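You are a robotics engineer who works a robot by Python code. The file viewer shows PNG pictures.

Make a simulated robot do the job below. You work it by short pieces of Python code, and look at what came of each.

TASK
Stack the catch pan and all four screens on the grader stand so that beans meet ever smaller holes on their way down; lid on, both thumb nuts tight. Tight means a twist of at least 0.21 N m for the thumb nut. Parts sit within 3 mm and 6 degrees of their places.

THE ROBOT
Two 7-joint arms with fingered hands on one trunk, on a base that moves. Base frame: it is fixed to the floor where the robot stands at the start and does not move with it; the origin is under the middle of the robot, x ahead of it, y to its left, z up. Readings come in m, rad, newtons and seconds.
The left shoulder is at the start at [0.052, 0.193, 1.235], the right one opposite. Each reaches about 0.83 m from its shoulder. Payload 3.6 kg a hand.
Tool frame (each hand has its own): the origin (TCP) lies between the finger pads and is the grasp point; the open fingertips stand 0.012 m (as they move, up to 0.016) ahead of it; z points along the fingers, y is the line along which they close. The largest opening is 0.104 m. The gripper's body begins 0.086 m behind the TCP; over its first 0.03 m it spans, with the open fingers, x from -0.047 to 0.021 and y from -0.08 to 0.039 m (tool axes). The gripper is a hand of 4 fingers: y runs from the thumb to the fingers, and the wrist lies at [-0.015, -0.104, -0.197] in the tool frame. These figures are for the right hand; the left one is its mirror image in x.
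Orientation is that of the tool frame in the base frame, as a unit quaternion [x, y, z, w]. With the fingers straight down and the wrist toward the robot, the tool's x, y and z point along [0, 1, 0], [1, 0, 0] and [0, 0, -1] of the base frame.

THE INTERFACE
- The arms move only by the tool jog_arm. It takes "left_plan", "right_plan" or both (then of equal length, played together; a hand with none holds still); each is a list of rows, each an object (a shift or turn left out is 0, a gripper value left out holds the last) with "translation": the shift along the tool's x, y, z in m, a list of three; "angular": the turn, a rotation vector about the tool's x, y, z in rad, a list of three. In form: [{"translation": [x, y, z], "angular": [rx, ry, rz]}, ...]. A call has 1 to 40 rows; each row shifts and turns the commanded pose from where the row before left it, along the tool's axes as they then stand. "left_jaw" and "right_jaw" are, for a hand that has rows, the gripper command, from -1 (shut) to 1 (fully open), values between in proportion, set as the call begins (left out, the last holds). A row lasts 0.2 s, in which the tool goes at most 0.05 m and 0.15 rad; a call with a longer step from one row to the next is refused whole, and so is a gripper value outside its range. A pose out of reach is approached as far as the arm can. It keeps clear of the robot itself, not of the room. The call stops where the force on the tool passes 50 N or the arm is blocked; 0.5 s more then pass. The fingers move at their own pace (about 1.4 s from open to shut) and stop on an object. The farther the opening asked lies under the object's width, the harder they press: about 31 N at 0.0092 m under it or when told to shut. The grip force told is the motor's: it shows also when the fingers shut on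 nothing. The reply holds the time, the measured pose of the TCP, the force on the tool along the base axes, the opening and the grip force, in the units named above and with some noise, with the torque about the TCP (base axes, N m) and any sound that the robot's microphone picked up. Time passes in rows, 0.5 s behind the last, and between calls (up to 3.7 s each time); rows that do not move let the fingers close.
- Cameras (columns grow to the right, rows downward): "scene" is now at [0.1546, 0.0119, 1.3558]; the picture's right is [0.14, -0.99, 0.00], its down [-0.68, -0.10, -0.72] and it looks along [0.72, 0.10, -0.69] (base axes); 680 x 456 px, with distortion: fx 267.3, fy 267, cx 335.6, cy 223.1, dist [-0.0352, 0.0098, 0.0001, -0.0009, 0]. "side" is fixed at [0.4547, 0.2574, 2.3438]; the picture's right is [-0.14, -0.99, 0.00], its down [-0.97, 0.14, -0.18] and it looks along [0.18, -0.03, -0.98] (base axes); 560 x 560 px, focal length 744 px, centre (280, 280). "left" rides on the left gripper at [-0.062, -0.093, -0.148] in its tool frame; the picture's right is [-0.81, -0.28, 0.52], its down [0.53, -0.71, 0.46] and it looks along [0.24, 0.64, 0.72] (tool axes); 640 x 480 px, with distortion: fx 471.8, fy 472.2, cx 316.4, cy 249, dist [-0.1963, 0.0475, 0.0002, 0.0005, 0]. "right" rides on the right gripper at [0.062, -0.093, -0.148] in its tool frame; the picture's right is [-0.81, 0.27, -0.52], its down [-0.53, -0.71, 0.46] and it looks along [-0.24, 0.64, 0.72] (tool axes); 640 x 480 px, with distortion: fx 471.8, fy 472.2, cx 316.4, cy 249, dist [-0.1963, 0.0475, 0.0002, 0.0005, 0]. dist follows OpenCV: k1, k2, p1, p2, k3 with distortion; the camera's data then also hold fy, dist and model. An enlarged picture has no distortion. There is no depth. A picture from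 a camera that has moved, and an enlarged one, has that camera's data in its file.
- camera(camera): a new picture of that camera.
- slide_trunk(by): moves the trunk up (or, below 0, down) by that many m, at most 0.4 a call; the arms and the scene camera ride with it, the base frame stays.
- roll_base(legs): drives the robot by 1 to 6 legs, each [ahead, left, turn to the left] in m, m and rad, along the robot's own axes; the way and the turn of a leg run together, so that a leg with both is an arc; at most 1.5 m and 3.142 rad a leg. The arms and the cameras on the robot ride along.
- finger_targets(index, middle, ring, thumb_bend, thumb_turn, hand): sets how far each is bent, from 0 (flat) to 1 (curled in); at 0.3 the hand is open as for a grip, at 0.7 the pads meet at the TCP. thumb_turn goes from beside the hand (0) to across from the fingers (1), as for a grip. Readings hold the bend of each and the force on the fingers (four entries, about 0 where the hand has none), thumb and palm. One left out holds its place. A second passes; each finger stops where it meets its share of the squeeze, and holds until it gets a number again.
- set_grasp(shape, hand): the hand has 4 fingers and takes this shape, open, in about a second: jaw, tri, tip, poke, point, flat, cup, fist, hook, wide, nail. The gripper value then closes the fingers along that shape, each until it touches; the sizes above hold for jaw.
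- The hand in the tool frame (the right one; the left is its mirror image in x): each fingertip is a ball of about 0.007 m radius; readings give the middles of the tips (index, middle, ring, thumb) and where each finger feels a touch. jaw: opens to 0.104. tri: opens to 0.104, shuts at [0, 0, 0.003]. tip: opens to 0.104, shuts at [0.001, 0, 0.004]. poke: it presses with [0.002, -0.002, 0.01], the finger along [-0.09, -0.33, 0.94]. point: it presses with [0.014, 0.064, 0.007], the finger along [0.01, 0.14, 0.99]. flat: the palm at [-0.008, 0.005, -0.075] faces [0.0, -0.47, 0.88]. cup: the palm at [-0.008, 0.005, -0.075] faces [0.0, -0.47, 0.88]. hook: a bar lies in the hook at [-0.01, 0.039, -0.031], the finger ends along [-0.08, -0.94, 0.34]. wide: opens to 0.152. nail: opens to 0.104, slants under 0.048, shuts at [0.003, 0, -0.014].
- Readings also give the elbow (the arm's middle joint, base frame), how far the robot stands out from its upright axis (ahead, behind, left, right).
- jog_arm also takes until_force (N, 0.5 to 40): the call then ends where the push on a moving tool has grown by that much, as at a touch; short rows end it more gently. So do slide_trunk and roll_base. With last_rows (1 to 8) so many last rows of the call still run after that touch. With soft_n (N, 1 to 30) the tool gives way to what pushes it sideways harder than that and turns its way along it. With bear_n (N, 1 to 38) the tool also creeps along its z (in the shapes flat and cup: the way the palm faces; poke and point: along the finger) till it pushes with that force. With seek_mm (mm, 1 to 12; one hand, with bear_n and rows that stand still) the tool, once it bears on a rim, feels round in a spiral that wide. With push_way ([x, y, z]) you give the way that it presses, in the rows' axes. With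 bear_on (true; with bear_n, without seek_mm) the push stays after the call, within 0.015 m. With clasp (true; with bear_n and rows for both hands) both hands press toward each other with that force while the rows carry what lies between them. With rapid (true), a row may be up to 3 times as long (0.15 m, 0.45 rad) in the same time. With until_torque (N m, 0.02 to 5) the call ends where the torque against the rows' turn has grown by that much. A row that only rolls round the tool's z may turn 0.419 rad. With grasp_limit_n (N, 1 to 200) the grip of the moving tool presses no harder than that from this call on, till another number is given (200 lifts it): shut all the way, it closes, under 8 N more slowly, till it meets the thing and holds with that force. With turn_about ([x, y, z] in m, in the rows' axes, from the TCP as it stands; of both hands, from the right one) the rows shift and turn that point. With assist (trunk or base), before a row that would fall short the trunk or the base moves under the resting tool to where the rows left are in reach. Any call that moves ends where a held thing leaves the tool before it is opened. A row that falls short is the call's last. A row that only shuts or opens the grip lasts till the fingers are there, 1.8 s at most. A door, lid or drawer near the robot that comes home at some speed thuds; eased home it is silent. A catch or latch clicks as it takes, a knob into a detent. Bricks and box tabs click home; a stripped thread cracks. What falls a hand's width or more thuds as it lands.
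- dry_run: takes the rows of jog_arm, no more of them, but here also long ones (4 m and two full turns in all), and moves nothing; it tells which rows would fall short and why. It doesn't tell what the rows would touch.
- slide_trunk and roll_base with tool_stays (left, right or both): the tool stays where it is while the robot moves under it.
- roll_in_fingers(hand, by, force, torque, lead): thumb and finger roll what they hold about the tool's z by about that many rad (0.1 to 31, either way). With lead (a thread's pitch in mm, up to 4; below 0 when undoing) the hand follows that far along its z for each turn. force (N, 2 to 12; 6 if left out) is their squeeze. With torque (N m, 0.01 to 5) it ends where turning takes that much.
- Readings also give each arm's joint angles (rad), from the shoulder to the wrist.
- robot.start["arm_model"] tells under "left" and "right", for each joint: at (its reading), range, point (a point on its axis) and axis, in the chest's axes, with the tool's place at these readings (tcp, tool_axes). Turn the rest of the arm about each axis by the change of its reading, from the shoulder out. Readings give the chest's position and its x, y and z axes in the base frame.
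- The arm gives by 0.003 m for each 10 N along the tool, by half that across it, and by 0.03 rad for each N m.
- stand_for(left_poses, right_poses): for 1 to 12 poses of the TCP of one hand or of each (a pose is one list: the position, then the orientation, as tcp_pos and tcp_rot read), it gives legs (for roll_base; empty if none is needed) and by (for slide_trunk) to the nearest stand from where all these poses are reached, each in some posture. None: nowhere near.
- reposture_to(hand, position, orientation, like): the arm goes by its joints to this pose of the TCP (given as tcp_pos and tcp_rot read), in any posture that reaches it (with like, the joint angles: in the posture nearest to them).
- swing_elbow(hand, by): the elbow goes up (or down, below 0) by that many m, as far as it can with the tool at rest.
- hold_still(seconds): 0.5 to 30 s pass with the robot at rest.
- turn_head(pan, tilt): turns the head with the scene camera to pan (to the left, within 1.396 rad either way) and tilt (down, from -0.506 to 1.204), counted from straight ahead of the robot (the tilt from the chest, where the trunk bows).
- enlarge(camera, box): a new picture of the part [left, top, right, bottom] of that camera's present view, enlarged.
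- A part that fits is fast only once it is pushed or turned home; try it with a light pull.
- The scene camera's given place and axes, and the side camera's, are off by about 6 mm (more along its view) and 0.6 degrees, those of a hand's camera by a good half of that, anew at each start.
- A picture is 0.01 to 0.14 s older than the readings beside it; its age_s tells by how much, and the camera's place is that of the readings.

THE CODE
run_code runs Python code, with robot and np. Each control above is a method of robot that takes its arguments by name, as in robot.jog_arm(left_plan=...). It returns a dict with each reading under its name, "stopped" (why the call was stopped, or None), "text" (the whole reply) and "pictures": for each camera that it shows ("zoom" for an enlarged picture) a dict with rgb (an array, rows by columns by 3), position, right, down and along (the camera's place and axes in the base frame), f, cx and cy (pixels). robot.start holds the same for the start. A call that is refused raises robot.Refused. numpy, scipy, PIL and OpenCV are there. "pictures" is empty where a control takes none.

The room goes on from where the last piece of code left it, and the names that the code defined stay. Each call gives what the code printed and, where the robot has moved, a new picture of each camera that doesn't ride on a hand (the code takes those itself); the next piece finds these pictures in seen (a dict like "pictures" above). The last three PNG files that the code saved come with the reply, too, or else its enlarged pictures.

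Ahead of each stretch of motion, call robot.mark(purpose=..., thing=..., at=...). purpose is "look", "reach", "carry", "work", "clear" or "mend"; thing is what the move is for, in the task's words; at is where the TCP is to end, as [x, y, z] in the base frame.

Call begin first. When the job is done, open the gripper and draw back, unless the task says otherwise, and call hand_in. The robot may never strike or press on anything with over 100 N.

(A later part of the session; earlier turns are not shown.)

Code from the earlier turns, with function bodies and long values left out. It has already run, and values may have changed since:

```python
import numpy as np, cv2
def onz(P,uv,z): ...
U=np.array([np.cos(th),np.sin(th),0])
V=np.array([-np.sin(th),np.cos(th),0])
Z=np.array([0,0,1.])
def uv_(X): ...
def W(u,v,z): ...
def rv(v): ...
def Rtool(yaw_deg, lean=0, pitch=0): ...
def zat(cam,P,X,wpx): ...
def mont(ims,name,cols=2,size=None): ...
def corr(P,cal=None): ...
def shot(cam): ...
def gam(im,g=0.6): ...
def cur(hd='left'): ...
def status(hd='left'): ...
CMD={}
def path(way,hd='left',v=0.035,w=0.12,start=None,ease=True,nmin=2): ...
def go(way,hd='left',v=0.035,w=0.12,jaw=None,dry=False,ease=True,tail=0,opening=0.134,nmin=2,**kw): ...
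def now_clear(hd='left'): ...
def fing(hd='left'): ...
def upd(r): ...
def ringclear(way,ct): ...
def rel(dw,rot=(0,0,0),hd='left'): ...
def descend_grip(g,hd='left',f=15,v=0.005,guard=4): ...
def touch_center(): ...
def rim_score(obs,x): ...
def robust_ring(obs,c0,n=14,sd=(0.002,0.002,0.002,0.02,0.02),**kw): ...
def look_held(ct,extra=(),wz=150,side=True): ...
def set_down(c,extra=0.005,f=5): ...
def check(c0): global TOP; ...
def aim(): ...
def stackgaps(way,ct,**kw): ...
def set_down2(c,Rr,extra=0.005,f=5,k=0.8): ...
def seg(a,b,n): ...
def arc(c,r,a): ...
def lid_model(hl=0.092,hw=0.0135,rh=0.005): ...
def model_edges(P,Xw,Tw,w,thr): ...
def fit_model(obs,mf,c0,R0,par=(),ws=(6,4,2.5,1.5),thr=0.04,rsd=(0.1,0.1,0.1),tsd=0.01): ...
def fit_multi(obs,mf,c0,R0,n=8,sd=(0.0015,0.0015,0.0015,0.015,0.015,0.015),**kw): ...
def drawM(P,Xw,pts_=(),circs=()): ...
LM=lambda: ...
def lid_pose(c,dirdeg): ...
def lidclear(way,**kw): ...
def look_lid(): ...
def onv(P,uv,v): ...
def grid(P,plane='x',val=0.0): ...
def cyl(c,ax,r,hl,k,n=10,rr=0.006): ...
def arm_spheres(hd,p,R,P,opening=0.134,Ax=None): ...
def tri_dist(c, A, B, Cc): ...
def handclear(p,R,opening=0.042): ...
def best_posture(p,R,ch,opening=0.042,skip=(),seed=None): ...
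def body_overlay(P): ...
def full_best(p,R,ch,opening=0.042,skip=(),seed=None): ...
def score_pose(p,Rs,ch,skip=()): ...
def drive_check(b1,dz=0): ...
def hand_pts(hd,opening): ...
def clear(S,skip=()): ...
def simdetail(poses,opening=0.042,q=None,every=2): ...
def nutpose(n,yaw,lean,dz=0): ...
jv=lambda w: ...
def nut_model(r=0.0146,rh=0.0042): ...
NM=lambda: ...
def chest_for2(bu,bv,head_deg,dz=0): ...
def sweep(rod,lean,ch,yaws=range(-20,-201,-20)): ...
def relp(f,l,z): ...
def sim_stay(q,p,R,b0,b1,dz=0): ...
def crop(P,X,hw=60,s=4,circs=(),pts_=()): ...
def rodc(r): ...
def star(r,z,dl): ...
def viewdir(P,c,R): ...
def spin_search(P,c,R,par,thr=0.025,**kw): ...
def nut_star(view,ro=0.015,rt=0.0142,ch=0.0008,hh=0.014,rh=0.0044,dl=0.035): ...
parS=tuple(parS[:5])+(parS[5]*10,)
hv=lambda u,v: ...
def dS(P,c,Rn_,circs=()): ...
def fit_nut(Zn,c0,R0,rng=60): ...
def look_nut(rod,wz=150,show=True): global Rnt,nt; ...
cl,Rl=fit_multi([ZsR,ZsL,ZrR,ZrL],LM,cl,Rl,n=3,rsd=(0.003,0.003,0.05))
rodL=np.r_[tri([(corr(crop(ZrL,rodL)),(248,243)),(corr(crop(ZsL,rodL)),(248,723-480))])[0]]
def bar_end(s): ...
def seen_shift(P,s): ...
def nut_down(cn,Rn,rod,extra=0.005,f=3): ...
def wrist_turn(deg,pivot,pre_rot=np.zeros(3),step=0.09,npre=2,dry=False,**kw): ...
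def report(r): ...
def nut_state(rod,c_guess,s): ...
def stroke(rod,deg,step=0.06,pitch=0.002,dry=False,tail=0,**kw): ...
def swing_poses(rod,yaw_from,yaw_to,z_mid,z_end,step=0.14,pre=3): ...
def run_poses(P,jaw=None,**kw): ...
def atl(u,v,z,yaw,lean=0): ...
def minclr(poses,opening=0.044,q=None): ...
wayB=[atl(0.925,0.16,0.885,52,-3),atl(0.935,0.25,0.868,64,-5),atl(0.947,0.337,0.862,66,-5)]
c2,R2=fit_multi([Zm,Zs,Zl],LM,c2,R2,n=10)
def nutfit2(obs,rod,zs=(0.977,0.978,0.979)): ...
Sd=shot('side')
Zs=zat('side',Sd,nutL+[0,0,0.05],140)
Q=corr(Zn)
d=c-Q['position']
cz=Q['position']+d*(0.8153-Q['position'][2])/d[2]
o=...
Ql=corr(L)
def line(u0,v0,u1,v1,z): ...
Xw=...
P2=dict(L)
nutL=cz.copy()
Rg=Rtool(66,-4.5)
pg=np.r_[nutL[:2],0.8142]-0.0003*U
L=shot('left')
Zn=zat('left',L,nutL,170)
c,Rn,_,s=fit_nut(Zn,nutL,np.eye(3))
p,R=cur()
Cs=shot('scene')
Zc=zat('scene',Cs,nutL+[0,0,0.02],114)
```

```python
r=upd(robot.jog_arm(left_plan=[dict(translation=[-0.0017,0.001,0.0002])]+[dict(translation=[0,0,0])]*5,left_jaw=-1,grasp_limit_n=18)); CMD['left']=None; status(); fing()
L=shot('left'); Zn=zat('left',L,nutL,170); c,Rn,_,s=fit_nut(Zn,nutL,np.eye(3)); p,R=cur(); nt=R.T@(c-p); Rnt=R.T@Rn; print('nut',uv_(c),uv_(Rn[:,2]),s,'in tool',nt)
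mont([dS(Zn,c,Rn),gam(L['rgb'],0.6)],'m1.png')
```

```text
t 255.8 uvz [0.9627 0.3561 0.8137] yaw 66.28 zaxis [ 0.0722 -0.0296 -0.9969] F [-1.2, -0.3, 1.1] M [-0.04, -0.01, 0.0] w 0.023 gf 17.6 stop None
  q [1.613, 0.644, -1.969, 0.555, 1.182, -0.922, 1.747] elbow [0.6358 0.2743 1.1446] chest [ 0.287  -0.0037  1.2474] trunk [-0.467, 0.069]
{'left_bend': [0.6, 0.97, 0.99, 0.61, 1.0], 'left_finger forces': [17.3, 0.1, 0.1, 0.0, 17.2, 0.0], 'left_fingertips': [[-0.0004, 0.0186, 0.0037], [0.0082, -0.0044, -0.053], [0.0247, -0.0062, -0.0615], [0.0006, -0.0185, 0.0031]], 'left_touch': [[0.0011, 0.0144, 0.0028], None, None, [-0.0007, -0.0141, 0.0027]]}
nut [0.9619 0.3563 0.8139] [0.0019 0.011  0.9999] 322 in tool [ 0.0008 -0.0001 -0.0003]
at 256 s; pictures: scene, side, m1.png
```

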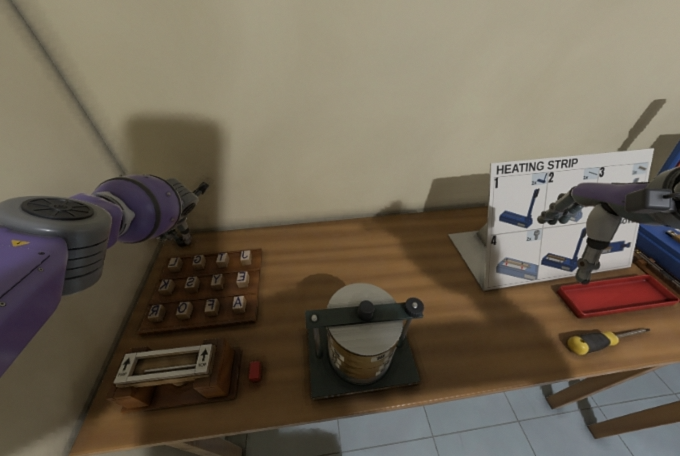

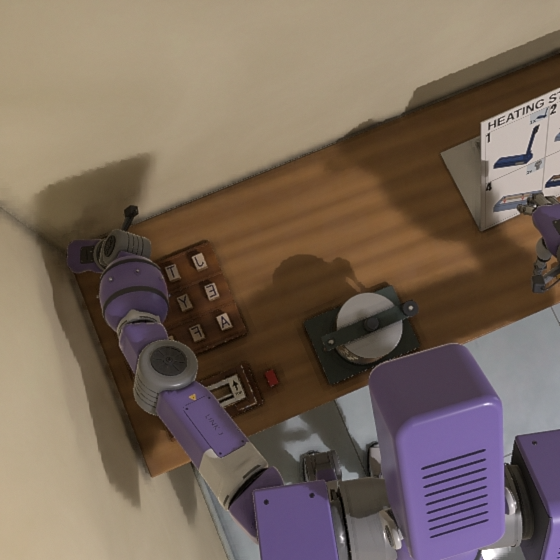

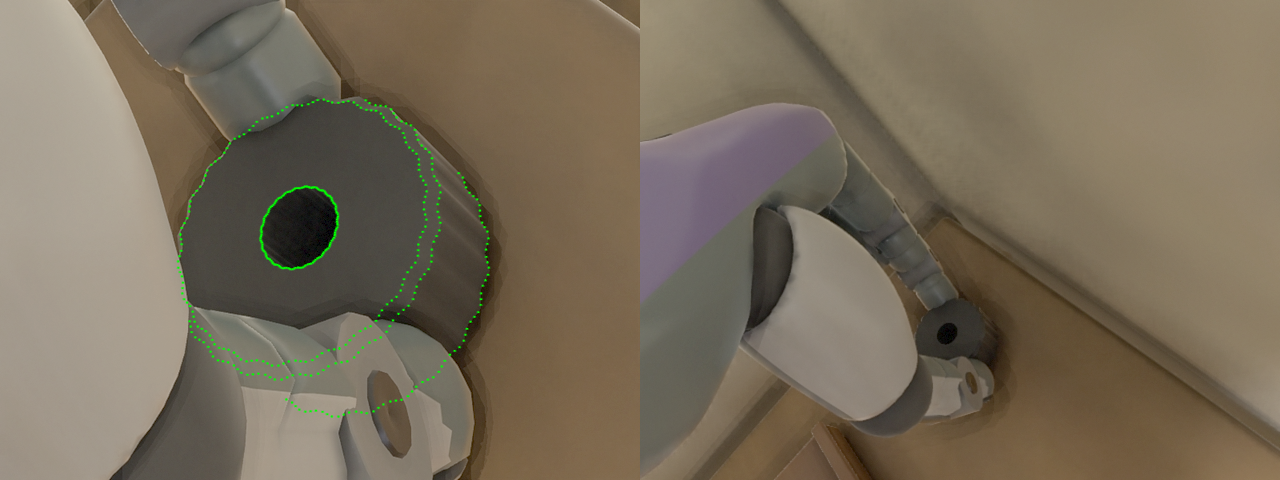

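```python
def nut_at(bottom,yaw):
    # tool pose with the held nut upright, its bottom centre at 'bottom'
    Rt=Rtool(yaw,-4.5); n=Rt@Rnt[:,2]; Rt=rv(np.cross(n,Z))@Rt
    return (bottom+[0,0,0.014]-Rt@nt,Rt)
Rnt=R.T@rv([0,0,np.arctan2(Rn[1,0],Rn[0,0])])
p,R=cur(); CMD['left']=None
for yawE in (-80,-95,-110,-125):
    way=[(p+[0,0,0.018]-0.002*U-0.002*V,R),atl(0.947,0.335,0.862,66,-4.5),atl(0.935,0.24,0.875,60,-4.5),atl(0.92,0.13,0.905,40,-4.5),atl(0.885,0.03,0.955,0,-4.5),atl(0.79,-0.04,1.005,-55,-4.5),atl(0.67,-0.03,1.025,yawE+8,-4.5),nut_at(rodL+[0,0,0.012],yawE)]
    poses,rows=path(way,v=0.035,w=0.14); o=minclr(poses[6:],0.03,q=minclr(poses[:6])[0]); print(yawE,len(rows),o[0].round(2),o[1:])
    st=[nut_at(rodL-[0,0,0.011],y) for y in np.arange(yawE,-290,-10)]
    if yawE==-80: simdetail(st,0.03,q=o[0],every=2)
```

```text
-80 28 [ 2.26  1.01 -2.09  2.41  1.37 -0.64  0.33] (np.float64(0.0), {'rodL': (22, 'thumb'), 'stack': (30, 'fingers'), 'knob': (40, 'fingers'), 'wall': (37, 'fingers'), 'wallL': (-19, 'upper')}, array([0.59, 0.37, 1.29]))
[ 0.596 -0.011  0.984] e0.000 m0.12 [ 2.2   1.   -2.12  2.4   1.27 -0.61  0.37] elb [0.6  0.37 1.27] {'rodL': (9, 'thumb'), 'stack': (7, 'fingers'), 'wallL': (-15, 'upper')}
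[ 0.596 -0.011  0.984] e0.000 m0.26 [ 2.22  0.94 -2.13  2.26  1.81 -0.61 -0.38] elb [0.61 0.36 1.28] {'rodL': (9, 'thumb'), 'stack': (7, 'fingers'), 'wallL': (0, 'upper')}
[ 0.596 -0.01   0.984] e0.000 m0.40 [ 2.12  0.87 -2.01  2.12  2.09 -0.82 -0.88] elb [0.62 0.34 1.27] {'rodL': (9, 'thumb'), 'stack': (7, 'fingers'), 'wallL': (19, 'upper')}
[ 0.596 -0.01   0.984] e0.000 m0.52 [ 2.07  0.76 -1.94  1.99  2.21 -1.04 -1.22] elb [0.64 0.31 1.26] {'rodL': (9, 'thumb'), 'stack': (9, 'fingers'), 'knob': (23, 'fingers')}
[ 0.596 -0.01   0.984] e0.000 m0.61 [ 2.04  0.65 -1.9   1.89  2.25 -1.25 -1.49] elb [0.65 0.27 1.26] {'rodL': (9, 'thumb'), 'stack': (13, 'fingers'), 'knob': (24, 'fingers')}
[ 0.597 -0.01   0.984] e0.000 m0.57 [ 2.03  0.53 -1.88  1.82  2.23 -1.44 -1.72] elb [0.66 0.24 1.26] {'rodL': (9, 'thumb'), 'stack': (18, 'thumb')}
[ 0.597 -0.01   0.984] e0.000 m0.42 [ 2.03  0.43 -1.88  1.79  2.18 -1.58 -1.94] elb [0.67 0.2  1.26] {'rodL': (9, 'thumb'), 'stack': (13, 'thumb')}
[ 0.597 -0.01   0.984] e0.000 m0.31 [ 2.04  0.34 -1.88  1.81  2.1  -1.7  -2.15] elb [0.67 0.18 1.26] {'rodL': (9, 'thumb'), 'stack': (9, 'thumb')}
[ 0.597 -0.01   0.984] e0.000 m0.23 [ 2.05  0.28 -1.89  1.87  1.99 -1.78 -2.35] elb [0.67 0.16 1.27] {'rodL': (9, 'thumb'), 'stack': (7, 'thumb')}
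[ 0.598 -0.01   0.984] e0.000 m0.18 [ 2.07  0.24 -1.9   1.97  1.86 -1.83 -2.56] elb [0.66 0.14 1.27] {'rodL': (9, 'thumb'), 'stack': (7, 'thumb'), 'knob': (29, 'thumb')}
[ 0.598 -0.011  0.984] e0.000 m0.15 [ 2.09  0.22 -1.92  2.09  1.71 -1.85 -2.76] elb [0.66 0.14 1.28] {'rodL': (9, 'thumb'), 'stack': (7, 'thumb')}
-95 28 [ 2.19  0.99 -2.    2.31  1.73 -0.69 -0.2 ] (np.float64(0.0), {'rodL': (22, 'thumb'), 'stack': (30, 'fingers'), 'knob': (40, 'fingers'), 'wall': (37, 'fingers'), 'wallL': (-13, 'upper')}, array([0.6 , 0.37, 1.28]))
-110 30 [ 2.09  0.95 -1.89  2.2   1.96 -0.82 -0.6 ] (np.float64(0.0), {'rodL': (22, 'thumb'), 'stack': (30, 'fingers'), 'knob': (40, 'fingers'), 'wall': (37, 'fingers'), 'wallL': (-1, 'upper')}, array([0.61, 0.36, 1.26]))
-125 32 [ 2.03  0.88 -1.81  2.1   2.09 -0.99 -0.9 ] (np.float64(0.0), {'rodL': (22, 'thumb'), 'stack': (30, 'fingers'), 'knob': (42, 'fingers'), 'wall': (37, 'fingers'), 'wallL': (17, 'upper')}, array([0.62, 0.34, 1.25]))
at 256 s; pictures: none, as the robot has not moved
```

```python
yawE=-135
wayC=[(p+[0,0,0.016]-0.002*U-0.002*V,R),atl(0.947,0.335,0.86,66,-4.5),atl(0.935,0.24,0.873,60,-4.5),atl(0.92,0.13,0.90,42,-4.5),atl(0.885,0.025,0.95,0,-4.5),atl(0.80,-0.04,1.0,-60,-4.5),atl(0.69,-0.04,1.025,-112,-4.5),nut_at(rodL+[0,0,0.022]+0.015*U-0.003*V,yawE+2),nut_at(rodL+[0,0,0.008],yawE)]
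poses,rows=path(wayC,v=0.028,w=0.135); print(len(rows)); q=simdetail(poses,0.03,every=2)
print(robot.dry_run(left_plan=rows)['text'].split('\n')[0])
print([np.round(np.linalg.norm(r_['translation']),3) for r_ in rows])
```

```text
36
[0.962 0.355 0.823] e0.000 m0.58 [ 1.64  0.67 -1.98  0.62  1.17 -0.95  1.77] elb [0.64 0.28 1.15] {'wall': (10, 'fingers'), 'wallL': (12, 'palm')}
[0.947 0.333 0.861] e0.000 m0.54 [ 1.79  0.8  -2.02  0.97  1.08 -1.08  1.93] elb [0.63 0.32 1.19] {'wall': (25, 'fingers')}
[0.939 0.283 0.868] e0.000 m0.53 [ 1.83  0.78 -2.03  1.11  1.03 -1.15  2.01] elb [0.63 0.31 1.2 ] {}
[0.933 0.226 0.876] e0.000 m0.53 [ 1.86  0.73 -2.04  1.21  1.   -1.2   2.06] elb [0.64 0.3  1.21] {}
[0.927 0.171 0.888] e0.000 m0.53 [ 1.89  0.7  -2.04  1.32  0.97 -1.21  2.04] elb [0.65 0.29 1.22] {}
[0.919 0.123 0.902] e0.000 m0.53 [ 1.93  0.67 -2.03  1.4   0.94 -1.2   1.99] elb [0.65 0.28 1.22] {}
[0.908 0.08  0.92 ] e0.000 m0.53 [ 1.97  0.67 -2.04  1.51  0.91 -1.12  1.85] elb [0.65 0.28 1.24] {}
[0.895 0.043 0.939] e0.000 m0.53 [ 2.02  0.68 -2.04  1.59  0.91 -1.02  1.68] elb [0.65 0.28 1.25] {}
[0.879 0.017 0.955] e0.000 m0.53 [ 2.06  0.71 -2.04  1.65  0.95 -0.9   1.46] elb [0.65 0.29 1.26] {}
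[ 0.861 -0.006  0.969] e0.000 m0.52 [ 2.1   0.72 -2.05  1.69  1.05 -0.77  1.2 ] elb [0.64 0.3  1.27] {}
[ 0.84  -0.025  0.982] e0.000 m0.50 [ 2.14  0.73 -2.06  1.71  1.23 -0.65  0.87] elb [0.64 0.3  1.28] {}
[ 0.816 -0.037  0.994] e0.000 m0.51 [ 2.17  0.74 -2.06  1.71  1.5  -0.59  0.44] elb [0.64 0.3  1.28] {}
[ 0.791 -0.04   1.003] e0.000 m0.58 [ 2.14  0.77 -1.98  1.71  1.77 -0.64 -0.01] elb [0.64 0.31 1.28] {}
[ 0.763 -0.04   1.013] e0.000 m0.68 [ 2.09  0.79 -1.88  1.72  1.96 -0.76 -0.38] elb [0.63 0.31 1.27] {}
[ 0.732 -0.04   1.021] e0.000 m0.75 [ 2.06  0.79 -1.81  1.73  2.08 -0.89 -0.65] elb [0.64 0.31 1.26] {}
[ 0.695 -0.04   1.025] e0.000 m0.72 [ 2.03  0.77 -1.77  1.76  2.15 -1.01 -0.85] elb [0.64 0.31 1.26] {}
[ 0.645 -0.026  1.022] e0.000 m0.62 [ 2.02  0.8  -1.75  1.89  2.17 -1.09 -0.98] elb [0.64 0.32 1.26] {}
[ 0.603 -0.011  1.011] e0.000 m0.50 [ 2.    0.82 -1.76  2.01  2.15 -1.11 -1.06] elb [0.63 0.32 1.25] {'rodL': (24, 'fingers')}
[ 0.596 -0.01   1.003] e0.000 m0.48 [ 1.99  0.82 -1.77  2.03  2.14 -1.1  -1.07] elb [0.63 0.32 1.25] {'rodL': (19, 'thumb'), 'stack': (27, 'fingers')}
every row is in reach
[np.float64(0.01), np.float64(0.021), np.float64(0.026), np.float64(0.023), np.float64(0.029), np.float64(0.03), np.float64(0.028), np.float64(0.028), np.float64(0.028), np.float64(0.027), np.float64(0.024), np.float64(0.024), np.float64(0.024), np.float64(0.023), np.float64(0.021), np.float64(0.018), np.float64(0.016), np.float64(0.016), np.float64(0.016), np.float64(0.016), np.float64(0.015), np.float64(0.015), np.float64(0.014), np.float64(0.014), np.float64(0.014), np.float64(0.014), np.float64(0.015), np.float64(0.016), np.float64(0.017), np.float64(0.018), np.float64(0.019), np.float64(0.023), np.float64(0.029), np.float64(0.029), np.float64(0.018), np.float64(0.01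)]
at 256 s; pictures: scene, side
```

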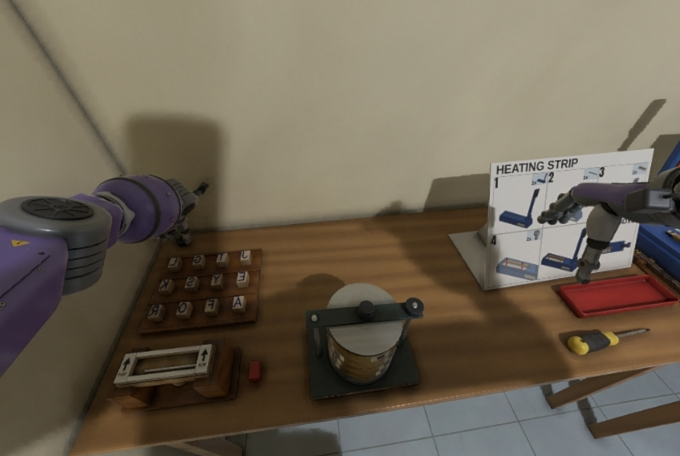

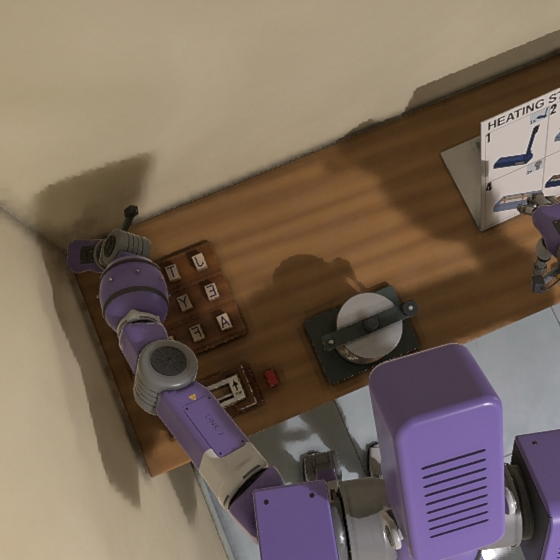

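```python
robot.mark(purpose='carry',thing='thumb nut',at=[float(k) for k in nut_at(rodL-[0,0,0.005],yawE)[0]])
r=go(wayC,v=0.028,w=0.135); fing(); now_clear()
cl0,Rl0=cl.copy(),Rl.copy(); cl,Rl=c2.copy(),R2.copy()
cn,Rn,Zn=look_nut(rodL); sh=seen_shift(Zn,1)
```

```text
rows 36 miss(uvz mm) [-4.5  0.2  0.2] rot mrad [-2.2  1.4 -7. ]
t 263.5 uvz [ 0.5916 -0.0099  1.0029] yaw -135.40 zaxis [-0.0576  0.052  -0.997 ] F [0.6, 0.5, -0.1] M [0.0, 0.02, -0.02] w 0.0243 gf 18.6 stop None
  q [1.969, 0.829, -1.761, 2.042, 2.128, -1.103, -1.061] elbow [0.6321 0.3221 1.244 ] chest [ 0.2858 -0.0039  1.2479] trunk [-0.467, 0.069]
  > left joints allow a turn about the tool's z of: [2.618, -1.222]
{'left_bend': [0.61, 1.0, 1.0, 0.61, 0.99], 'left_finger forces': [16.7, 0.1, 0.0, 0.0, 16.7, 0.0], 'left_fingertips': [[-0.0044, 0.019, 0.0041], [0.0083, -0.0022, -0.0586], [0.0256, -0.0039, -0.0654], [-0.0041, -0.0193, 0.0033]], 'left_touch': [[-0.0028, 0.0145, 0.0042], None, None, [-0.004, -0.0128, 0.0022]]}
{'rodL': (0.016, 'thumb'), 'rodR': (0.116, 'fingers'), 'stack': (0.028, 'fingers'), 'knob': (0.038, 'fingers'), 'wall': (0.262, 'fore'), 'wallL': (0.032, 'upper'), 'card': (0.394, 'fingers'), 'prop': (0.472, 'fingers')}
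score 322 nut top [ 0.5903 -0.0072  1.004 ] n [ 0.0277 -0.0449  0.9986] in tool [-0.0029 -0.0009 -0.0009]  bottom - rod top mm [-6.9  4.   9.2]
bar seen shifted mm [-3.6  1.2  0. ]
at 263 s; pictures: scene, side, m1.png
```

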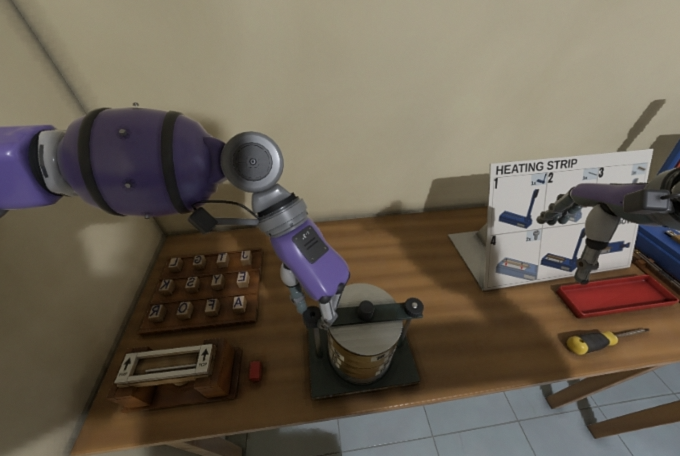

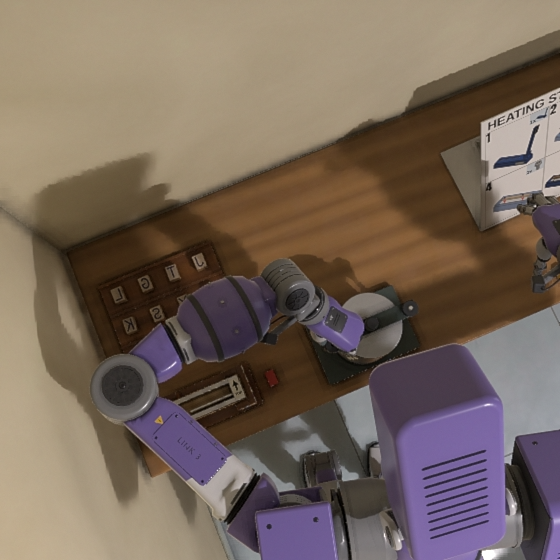

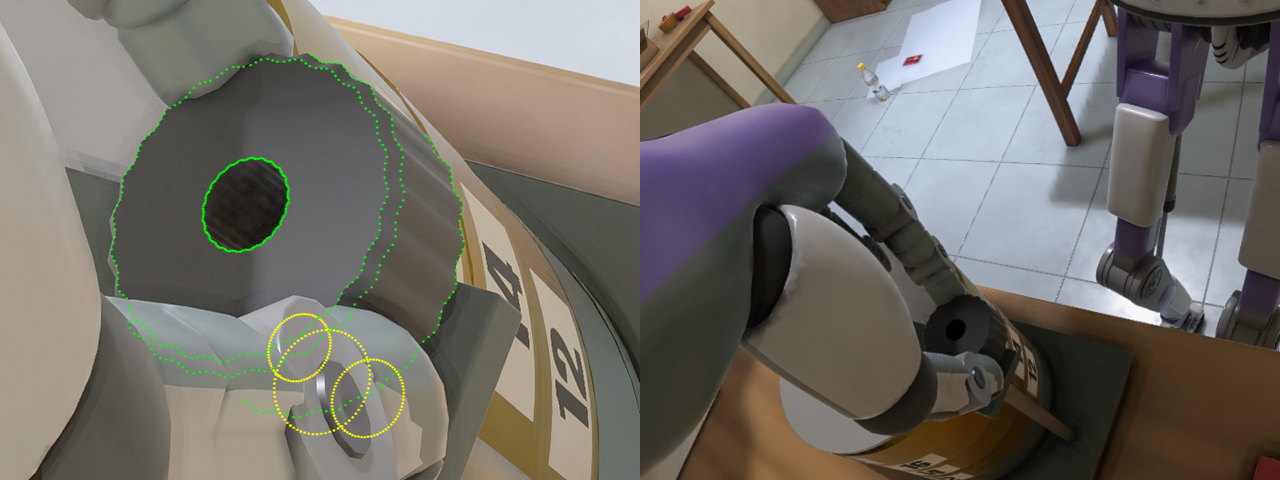

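```python
Cs=shot('scene'); Zc=zat('scene',Cs,rodL+[0,0,0.005],114); Sd=shot('side'); Zs=zat('side',Sd,rodL,94); Zm=zat('scene',Cs,cl-[0,0,0.02],150)
L=shot('left'); Zw=zat('left',L,rodL,260)
Xw=cl+LM()[0]@Rl.T; Xe=cl+bar_end(1)[0]@Rl.T
def G(P,g=0.55): P2=dict(P); P2['rgb']=gam(P['rgb'],g); return P2
c3,R3=fit_multi([Zm,Zs,Zc],LM,cl,Rl,n=6)
im1=drawM(G(Zw),np.vstack([Xe,Xw]),circs=rodc(rodL)[:1]+[(W(*uv_(rodL)[:2],z),0.004) for z in (0.9,0.85,0.82)])
im2=dS(Zc,cn,Rn,rodc(rodL)[:1])
mont([im1,cv2.resize(im2[100:350,190:490],None,fx=2.2,fy=2.2,interpolation=cv2.INTER_CUBIC),cv2.resize(gam(Zc['rgb'],0.55)[100:350,190:490],None,fx=2.2,fy=2.2,interpolation=cv2.INTER_CUBIC),dS(Zs,cn,Rn,rodc(rodL)[:1])],'m1.png')
```

```text
277 [ 0.5981 -0.0905  0.9615] n [-0.0194 -0.0641  0.9978] dir 90.91
276 [ 0.5981 -0.0905  0.9615] n [-0.0194 -0.0642  0.9977] dir 90.90
274 [ 0.5981 -0.0904  0.9616] n [-0.0184 -0.063   0.9978] dir 90.80
at 263 s; pictures: m1.png
```

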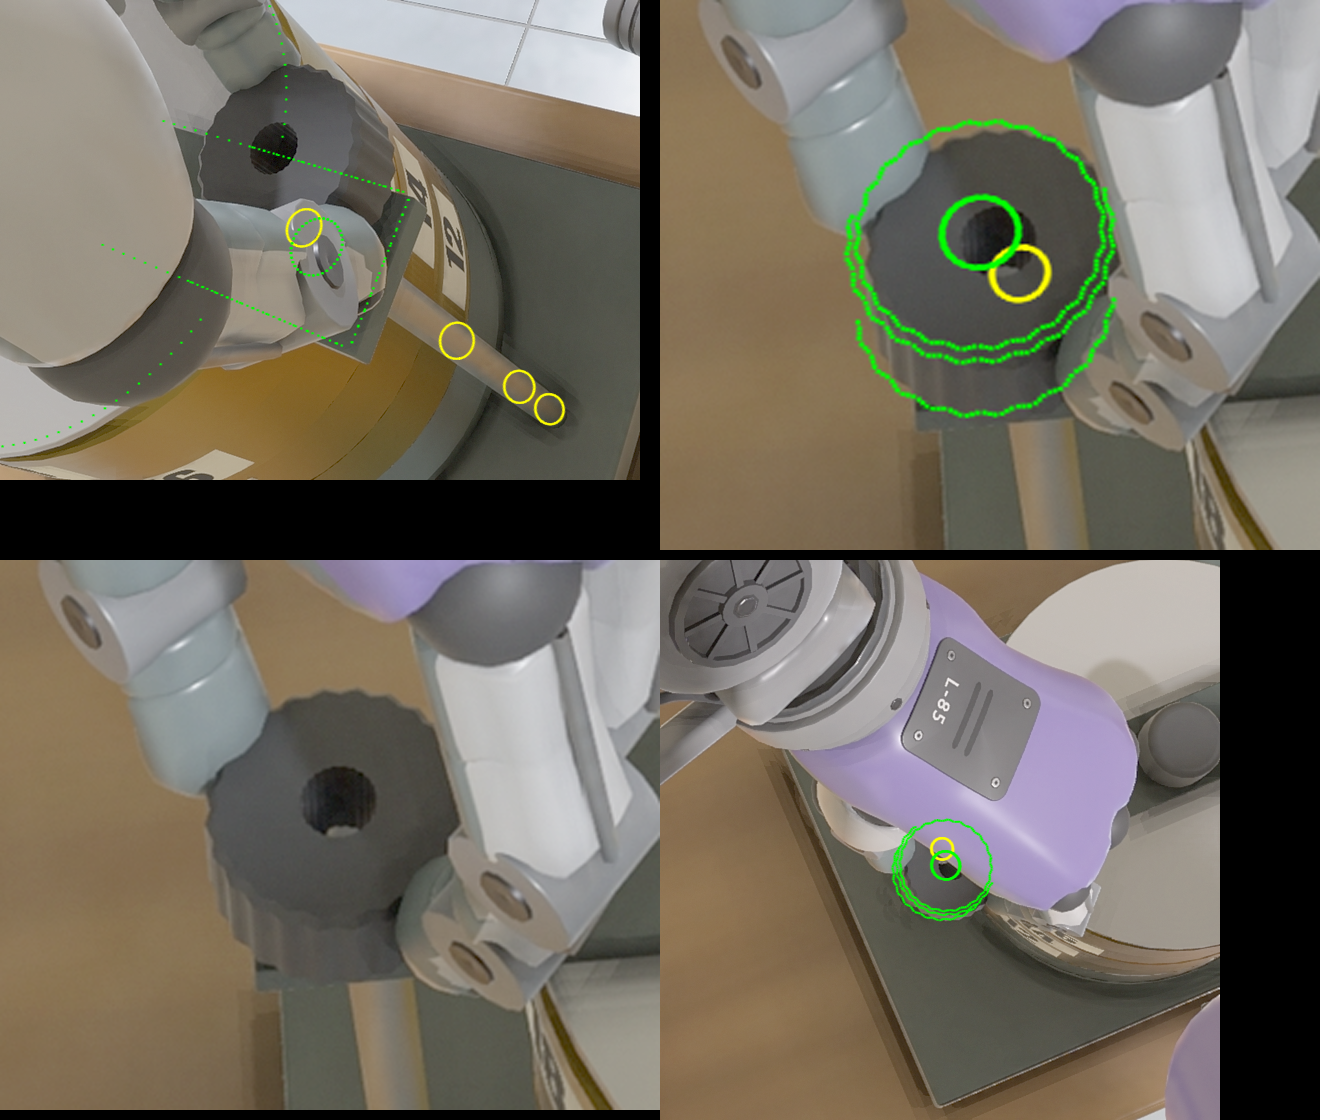

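```python
def nutfit3(obs,c0,R0,n=16,rsd=(0.03,0.03,0.05),show=True):
    res=[]; rg=np.random.default_rng(0)
    for k in range(n):
        c1=c0+rg.normal(size=3)*0.0008*(k>3); R1=R0@rv([0,0,np.radians(3.75*(k%4))]); vw=viewdir(obs[0],c1,R1)
        res.append(fit_model(obs,lambda:nut_star(vw,*parS),c1,R1,thr=0.02,ws=(8,5,3,2),tsd=0.004,rsd=rsd))
    res.sort(key=lambda o:-o[3])
    for o in res[:3]: print('nut top',uv_(o[0]),'n',uv_(o[1][:,2]),'score',o[3],'bottom-rod',(uv_(o[0]-0.014*o[1][:,2]-rodL)*1000).round(1))
    return res[0][:2]
cs,Rs=nutfit3([Zc,Zs],cn-0.0017*V-0.001*U,Rn)
cs1,Rs1=nutfit3([Zc],cs,Rs)
print(uv_(rodL),uv_(cn),uv_(Rn[:,2]))
mont([cv2.resize(dS(Zc,cs,Rs,rodc(rodL)[:1]+[(W(*uv_(rodL)[:2],z),0.004) for z in (0.9,0.85,0.82)])[100:450,190:490],None,fx=2,fy=2,interpolation=cv2.INTER_CUBIC),cv2.resize(dS(Zs,cs,Rs,rodc(rodL)[:1])[200:400,190:390],None,fx=3,fy=3,interpolation=cv2.INTER_CUBIC)],'m1.png')
```

```text
nut top [ 0.5894 -0.0091  1.0032] n [ 0.0304 -0.0498  0.9983] score 572 bottom-rod [-7.8  2.1  8.4]
nut top [ 0.5894 -0.0091  1.0032] n [ 0.0299 -0.0501  0.9983] score 569 bottom-rod [-7.8  2.1  8.4]
nut top [ 0.5894 -0.0091  1.0032] n [ 0.0324 -0.049   0.9983] score 569 bottom-rod [-7.8  2.1  8.3]
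nut top [ 0.5896 -0.0091  1.0028] n [ 0.0328 -0.0413  0.9986] score 352 bottom-rod [-7.7  2.   8. ]
nut top [ 0.59   -0.0091  1.0021] n [ 0.027  -0.0467  0.9985] score 351 bottom-rod [-7.2  2.1  7.2]
nut top [ 0.5895 -0.0091  1.0028] n [ 0.0336 -0.0408  0.9986] score 351 bottom-rod [-7.7  1.9  8. ]
[ 0.5968 -0.0105  0.9809] [ 0.5903 -0.0072  1.004 ] [ 0.0277 -0.0449  0.9986]
at 263 s; pictures: m1.png
```

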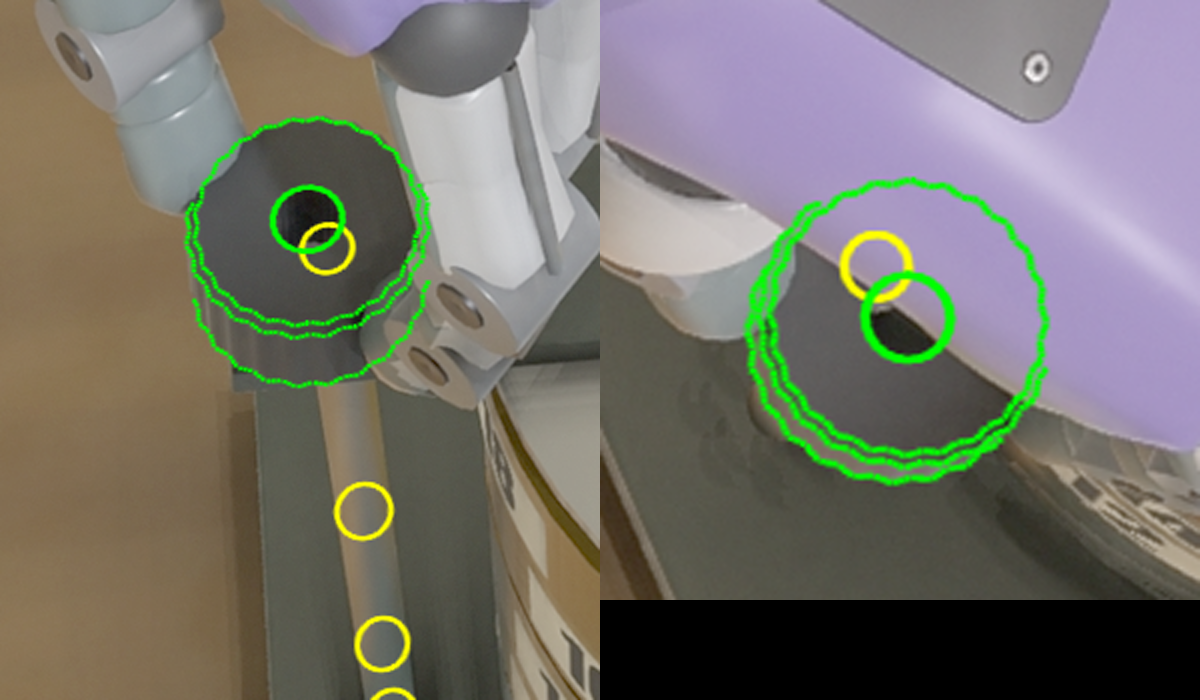

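```python
CMD['left']=None; p,R=cur(); ntf=R.T@(cs-p); Rnf=R.T@Rs
def nut_move(c,Rn_,target_bottom):
    p,R=cur(); rot=np.cross(Rn_[:,2],Z); b1=p+rv(rot)@(c-0.014*Rn_[:,2]-p); return target_bottom-b1,rot
d,rot=nut_move(cs+0.0003*U,Rs,rodL+[0,0,0.0025]); print(uv_(d),uv_(rot))
go([rel(d,rot)],v=0.003,w=0.02,ease=False); fing()
def look_fixed(rod):
    global Zc,Zs,ntf,Rnf
    p,R=cur(); Cs=shot('scene'); Zc=zat('scene',Cs,rod+[0,0,0.005],114); Sd=shot('side'); Zs=zat('side',Sd,rod,94)
    c,Rn_=nutfit3([Zc,Zs],p+R@ntf,R@Rnf,n=12); ntf=R.T@(c-p); Rnf=R.T@Rn_
    mont([cv2.resize(dS(Zc,c,Rn_,rodc(rod)[:1])[100:400,190:490],None,fx=2,fy=2,interpolation=cv2.INTER_CUBIC),cv2.resize(gam(Zs['rgb'],0.55)[180:380,180:380],None,fx=3,fy=3,interpolation=cv2.INTER_CUBIC)],'m2.png')
    return c,Rn_
cn,Rn,Zn=look_nut(rodL); cs,Rs=look_fixed(rodL)
```

```text
[ 0.0071 -0.0014 -0.0058] [-0.0498 -0.0304  0.    ]
rows 4 miss(uvz mm) [ 3.   1.8 -1.6] rot mrad [ 6.4 -4.5  1.1]
t 264.6 uvz [ 0.6018 -0.0095  0.9955] yaw -135.37 zaxis [-0.0228  0.0086 -0.9997] F [1.5, -0.3, 0.1] M [0.01, -0.02, 0.0] w 0.0243 gf 18.5 stop None
  q [1.946, 0.852, -1.754, 2.04, 2.098, -1.073, -1.107] elbow [0.6297 0.3285 1.2379] chest [ 0.2858 -0.0039  1.2479] trunk [-0.467, 0.069]
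  > left joints allow a turn about the tool's z of: [2.618, -1.222]
{'left_bend': [0.61, 1.0, 1.0, 0.61, 1.0], 'left_finger forces': [17.0, 0.0, 0.0, 0.0, 16.8, 0.1], 'left_fingertips': [[-0.0044, 0.019, 0.0041], [0.0083, -0.0022, -0.0586], [0.0256, -0.0039, -0.0654], [-0.0041, -0.0193, 0.0033]], 'left_touch': [[-0.0021, 0.0148, 0.0034], None, None, [-0.004, -0.0141, 0.0032]]}
score 330 nut top [ 0.599  -0.0091  0.9969] n [-0.0046 -0.0025  1.    ] in tool [-0.0022  0.0017 -0.0013]  bottom - rod top mm [2.4 1.5 2. ]
nut top [ 0.5974 -0.0097  0.9987] n [-0.0119  0.0301  0.9995] score 405 bottom-rod [0.8 0.4 3.8]
nut top [ 0.5974 -0.0097  0.9986] n [-0.0112  0.0285  0.9995] score 404 bottom-rod [0.8 0.4 3.8]
nut top [ 0.5972 -0.0097  0.9989] n [-0.0114  0.027   0.9996] score 402 bottom-rod [0.6 0.4 4.1]
at 265 s; pictures: scene, side, m1.png, m2.png
```

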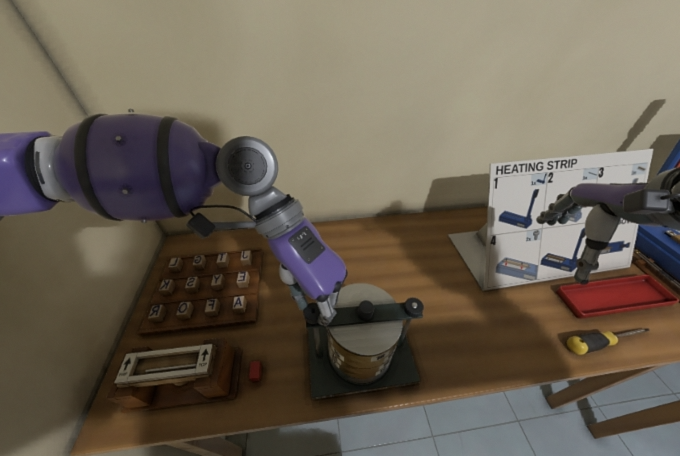

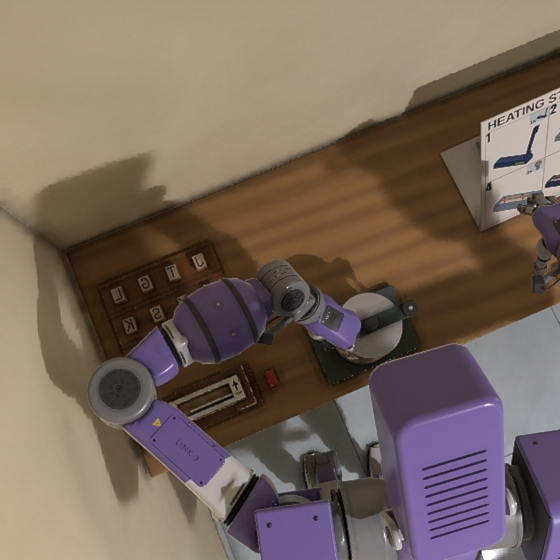

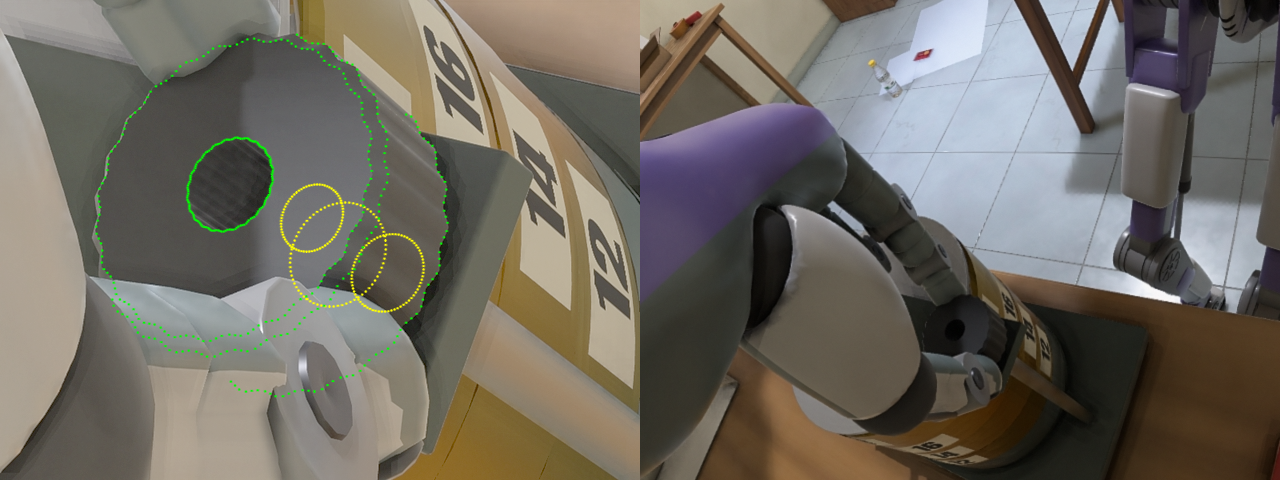

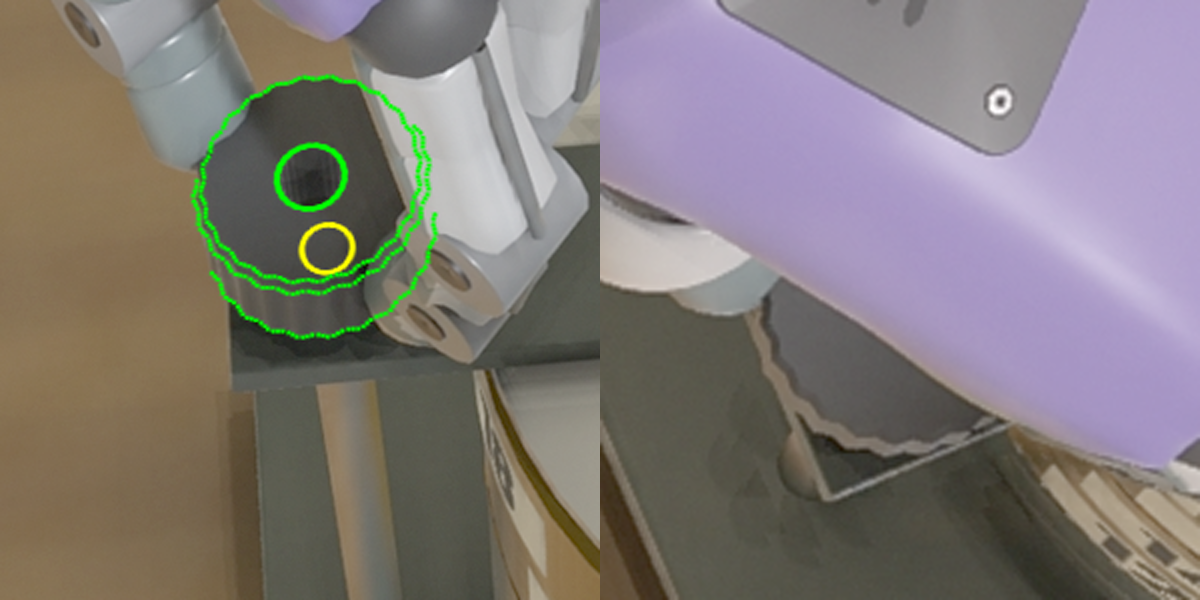

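```python
r=robot.camera(camera='left'); print([k for k in r.keys()]); print(r['text'][:600])
Lp=r['pictures']['left']; print(uv_(np.array(Lp['position'])), uv_(p if False else cur()[0]+cur()[1]@[-0.062,-0.093,-0.148]))
print(uv_(np.array(Zn['position'])))
for k in range(3):
    Lp=shot('left'); print(uv_(np.array(Lp['position'])),np.round(Lp['along'],4))
sh=seen_shift(Zn,1)
cs1,Rs1=nutfit3([Zc],cn,Rn,rsd=(0.008,0.008,0.05))
Q=corr(Zc); d=cs1-Q['position']; 
for z in (0.996,0.997,0.998): print(z,(uv_(Q['position']+d*(z-Q['position'][2])/d[2]-rodL)*1000).round(1))
```

```text
['stopped', 'text', 'taken', 'pictures']
taken
[0.6268 0.0976 1.1448] [0.6278 0.0987 1.1439]
[0.6268 0.0976 1.1448]
[0.6268 0.0976 1.1448] [-0.134  -0.6768 -0.7239]
[0.6268 0.0976 1.1448] [-0.134  -0.6768 -0.7239]
[0.6268 0.0976 1.1448] [-0.134  -0.6768 -0.7239]
bar seen shifted mm [-1.8  3.6  0. ]
nut top [ 0.5993 -0.0098  0.9952] n [-0.0052 -0.0031  1.    ] score 308 bottom-rod [2.6 0.7 0.3]
nut top [ 0.5993 -0.0099  0.9951] n [-0.0057 -0.0028  1.    ] score 305 bottom-rod [2.7 0.7 0.2]
nut top [ 0.5991 -0.0099  0.9956] n [-0.0059 -0.0027  1.    ] score 305 bottom-rod [2.4 0.7 0.7]
0.996 [ 2.1  0.7 15.1]
0.997 [ 1.5  0.6 16.1]
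0.998 [ 1.   0.6 17.1]
at 265 s; pictures: none, as the robot has not moved
```

```python
CMD['left']=None
cn_=np.r_[(rodL+0.0017*U+0.0007*V)[:2],0.9969]
robot.mark(purpose='carry',thing='thumb nut',at=[float(rodL[0]),float(rodL[1]),0.99])
d=rodL-(cn_-[0,0,0.014]); z0=cur()[0][2]
go([rel([d[0],d[1],-0.0008]),rel([d[0],d[1],d[2]-0.006])],v=0.0013,w=0.016,ease=False,until_force=3); print('sank %.1f'%((z0-cur()[0][2])*1000)); fing()
cn,Rn,Zn=look_nut(rodL); cs,Rs=look_fixed(rodL)
```

```text
rows 8 miss(uvz mm) [-1.5 -1.5  0.5] rot mrad [0. 0. 0.]
t 266.5 uvz [ 0.5986 -0.0116  0.988 ] yaw -135.37 zaxis [-0.0228  0.0086 -0.9997] F [-0.4, 0.6, 0.1] M [-0.01, -0.01, -0.01] w 0.0243 gf 18.3 stop None
  q [1.941, 0.846, -1.777, 2.042, 2.087, -1.051, -1.112] elbow [0.627  0.328  1.2403] chest [ 0.285  -0.0054  1.2476] trunk [-0.467, 0.069]
  > left joints allow a turn about the tool's z of: [2.618, -1.222]
sank 7.5
{'left_bend': [0.61, 1.0, 1.0, 0.61, 1.0], 'left_finger forces': [16.9, 0.1, 0.0, 0.1, 16.9, 0.0], 'left_fingertips': [[-0.0044, 0.019, 0.0041], [0.0083, -0.0022, -0.0586], [0.0256, -0.0039, -0.0654], [-0.0041, -0.0193, 0.0033]], 'left_touch': [[-0.003, 0.0152, 0.0037], None, None, [-0.0035, -0.0141, 0.0031]]}
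score 302 nut top [ 0.5971 -0.0107  0.9899] n [-0.0046  0.0005  1.    ] in tool [-0.0018  0.0004 -0.0018]  bottom - rod top mm [ 0.4 -0.2 -5. ]
nut top [ 0.5955 -0.01    0.9905] n [-0.0424  0.0593  0.9973] score 384 bottom-rod [-0.6 -0.3 -4.3]
nut top [ 0.5955 -0.0099  0.9904] n [-0.051   0.0569  0.9971] score 383 bottom-rod [-0.5 -0.2 -4.4]
nut top [ 0.5955 -0.01    0.9905] n [-0.0422  0.0617  0.9972] score 379 bottom-rod [-0.6 -0.3 -4.3]
at 267 s; pictures: scene, side, m1.png, m2.png
```

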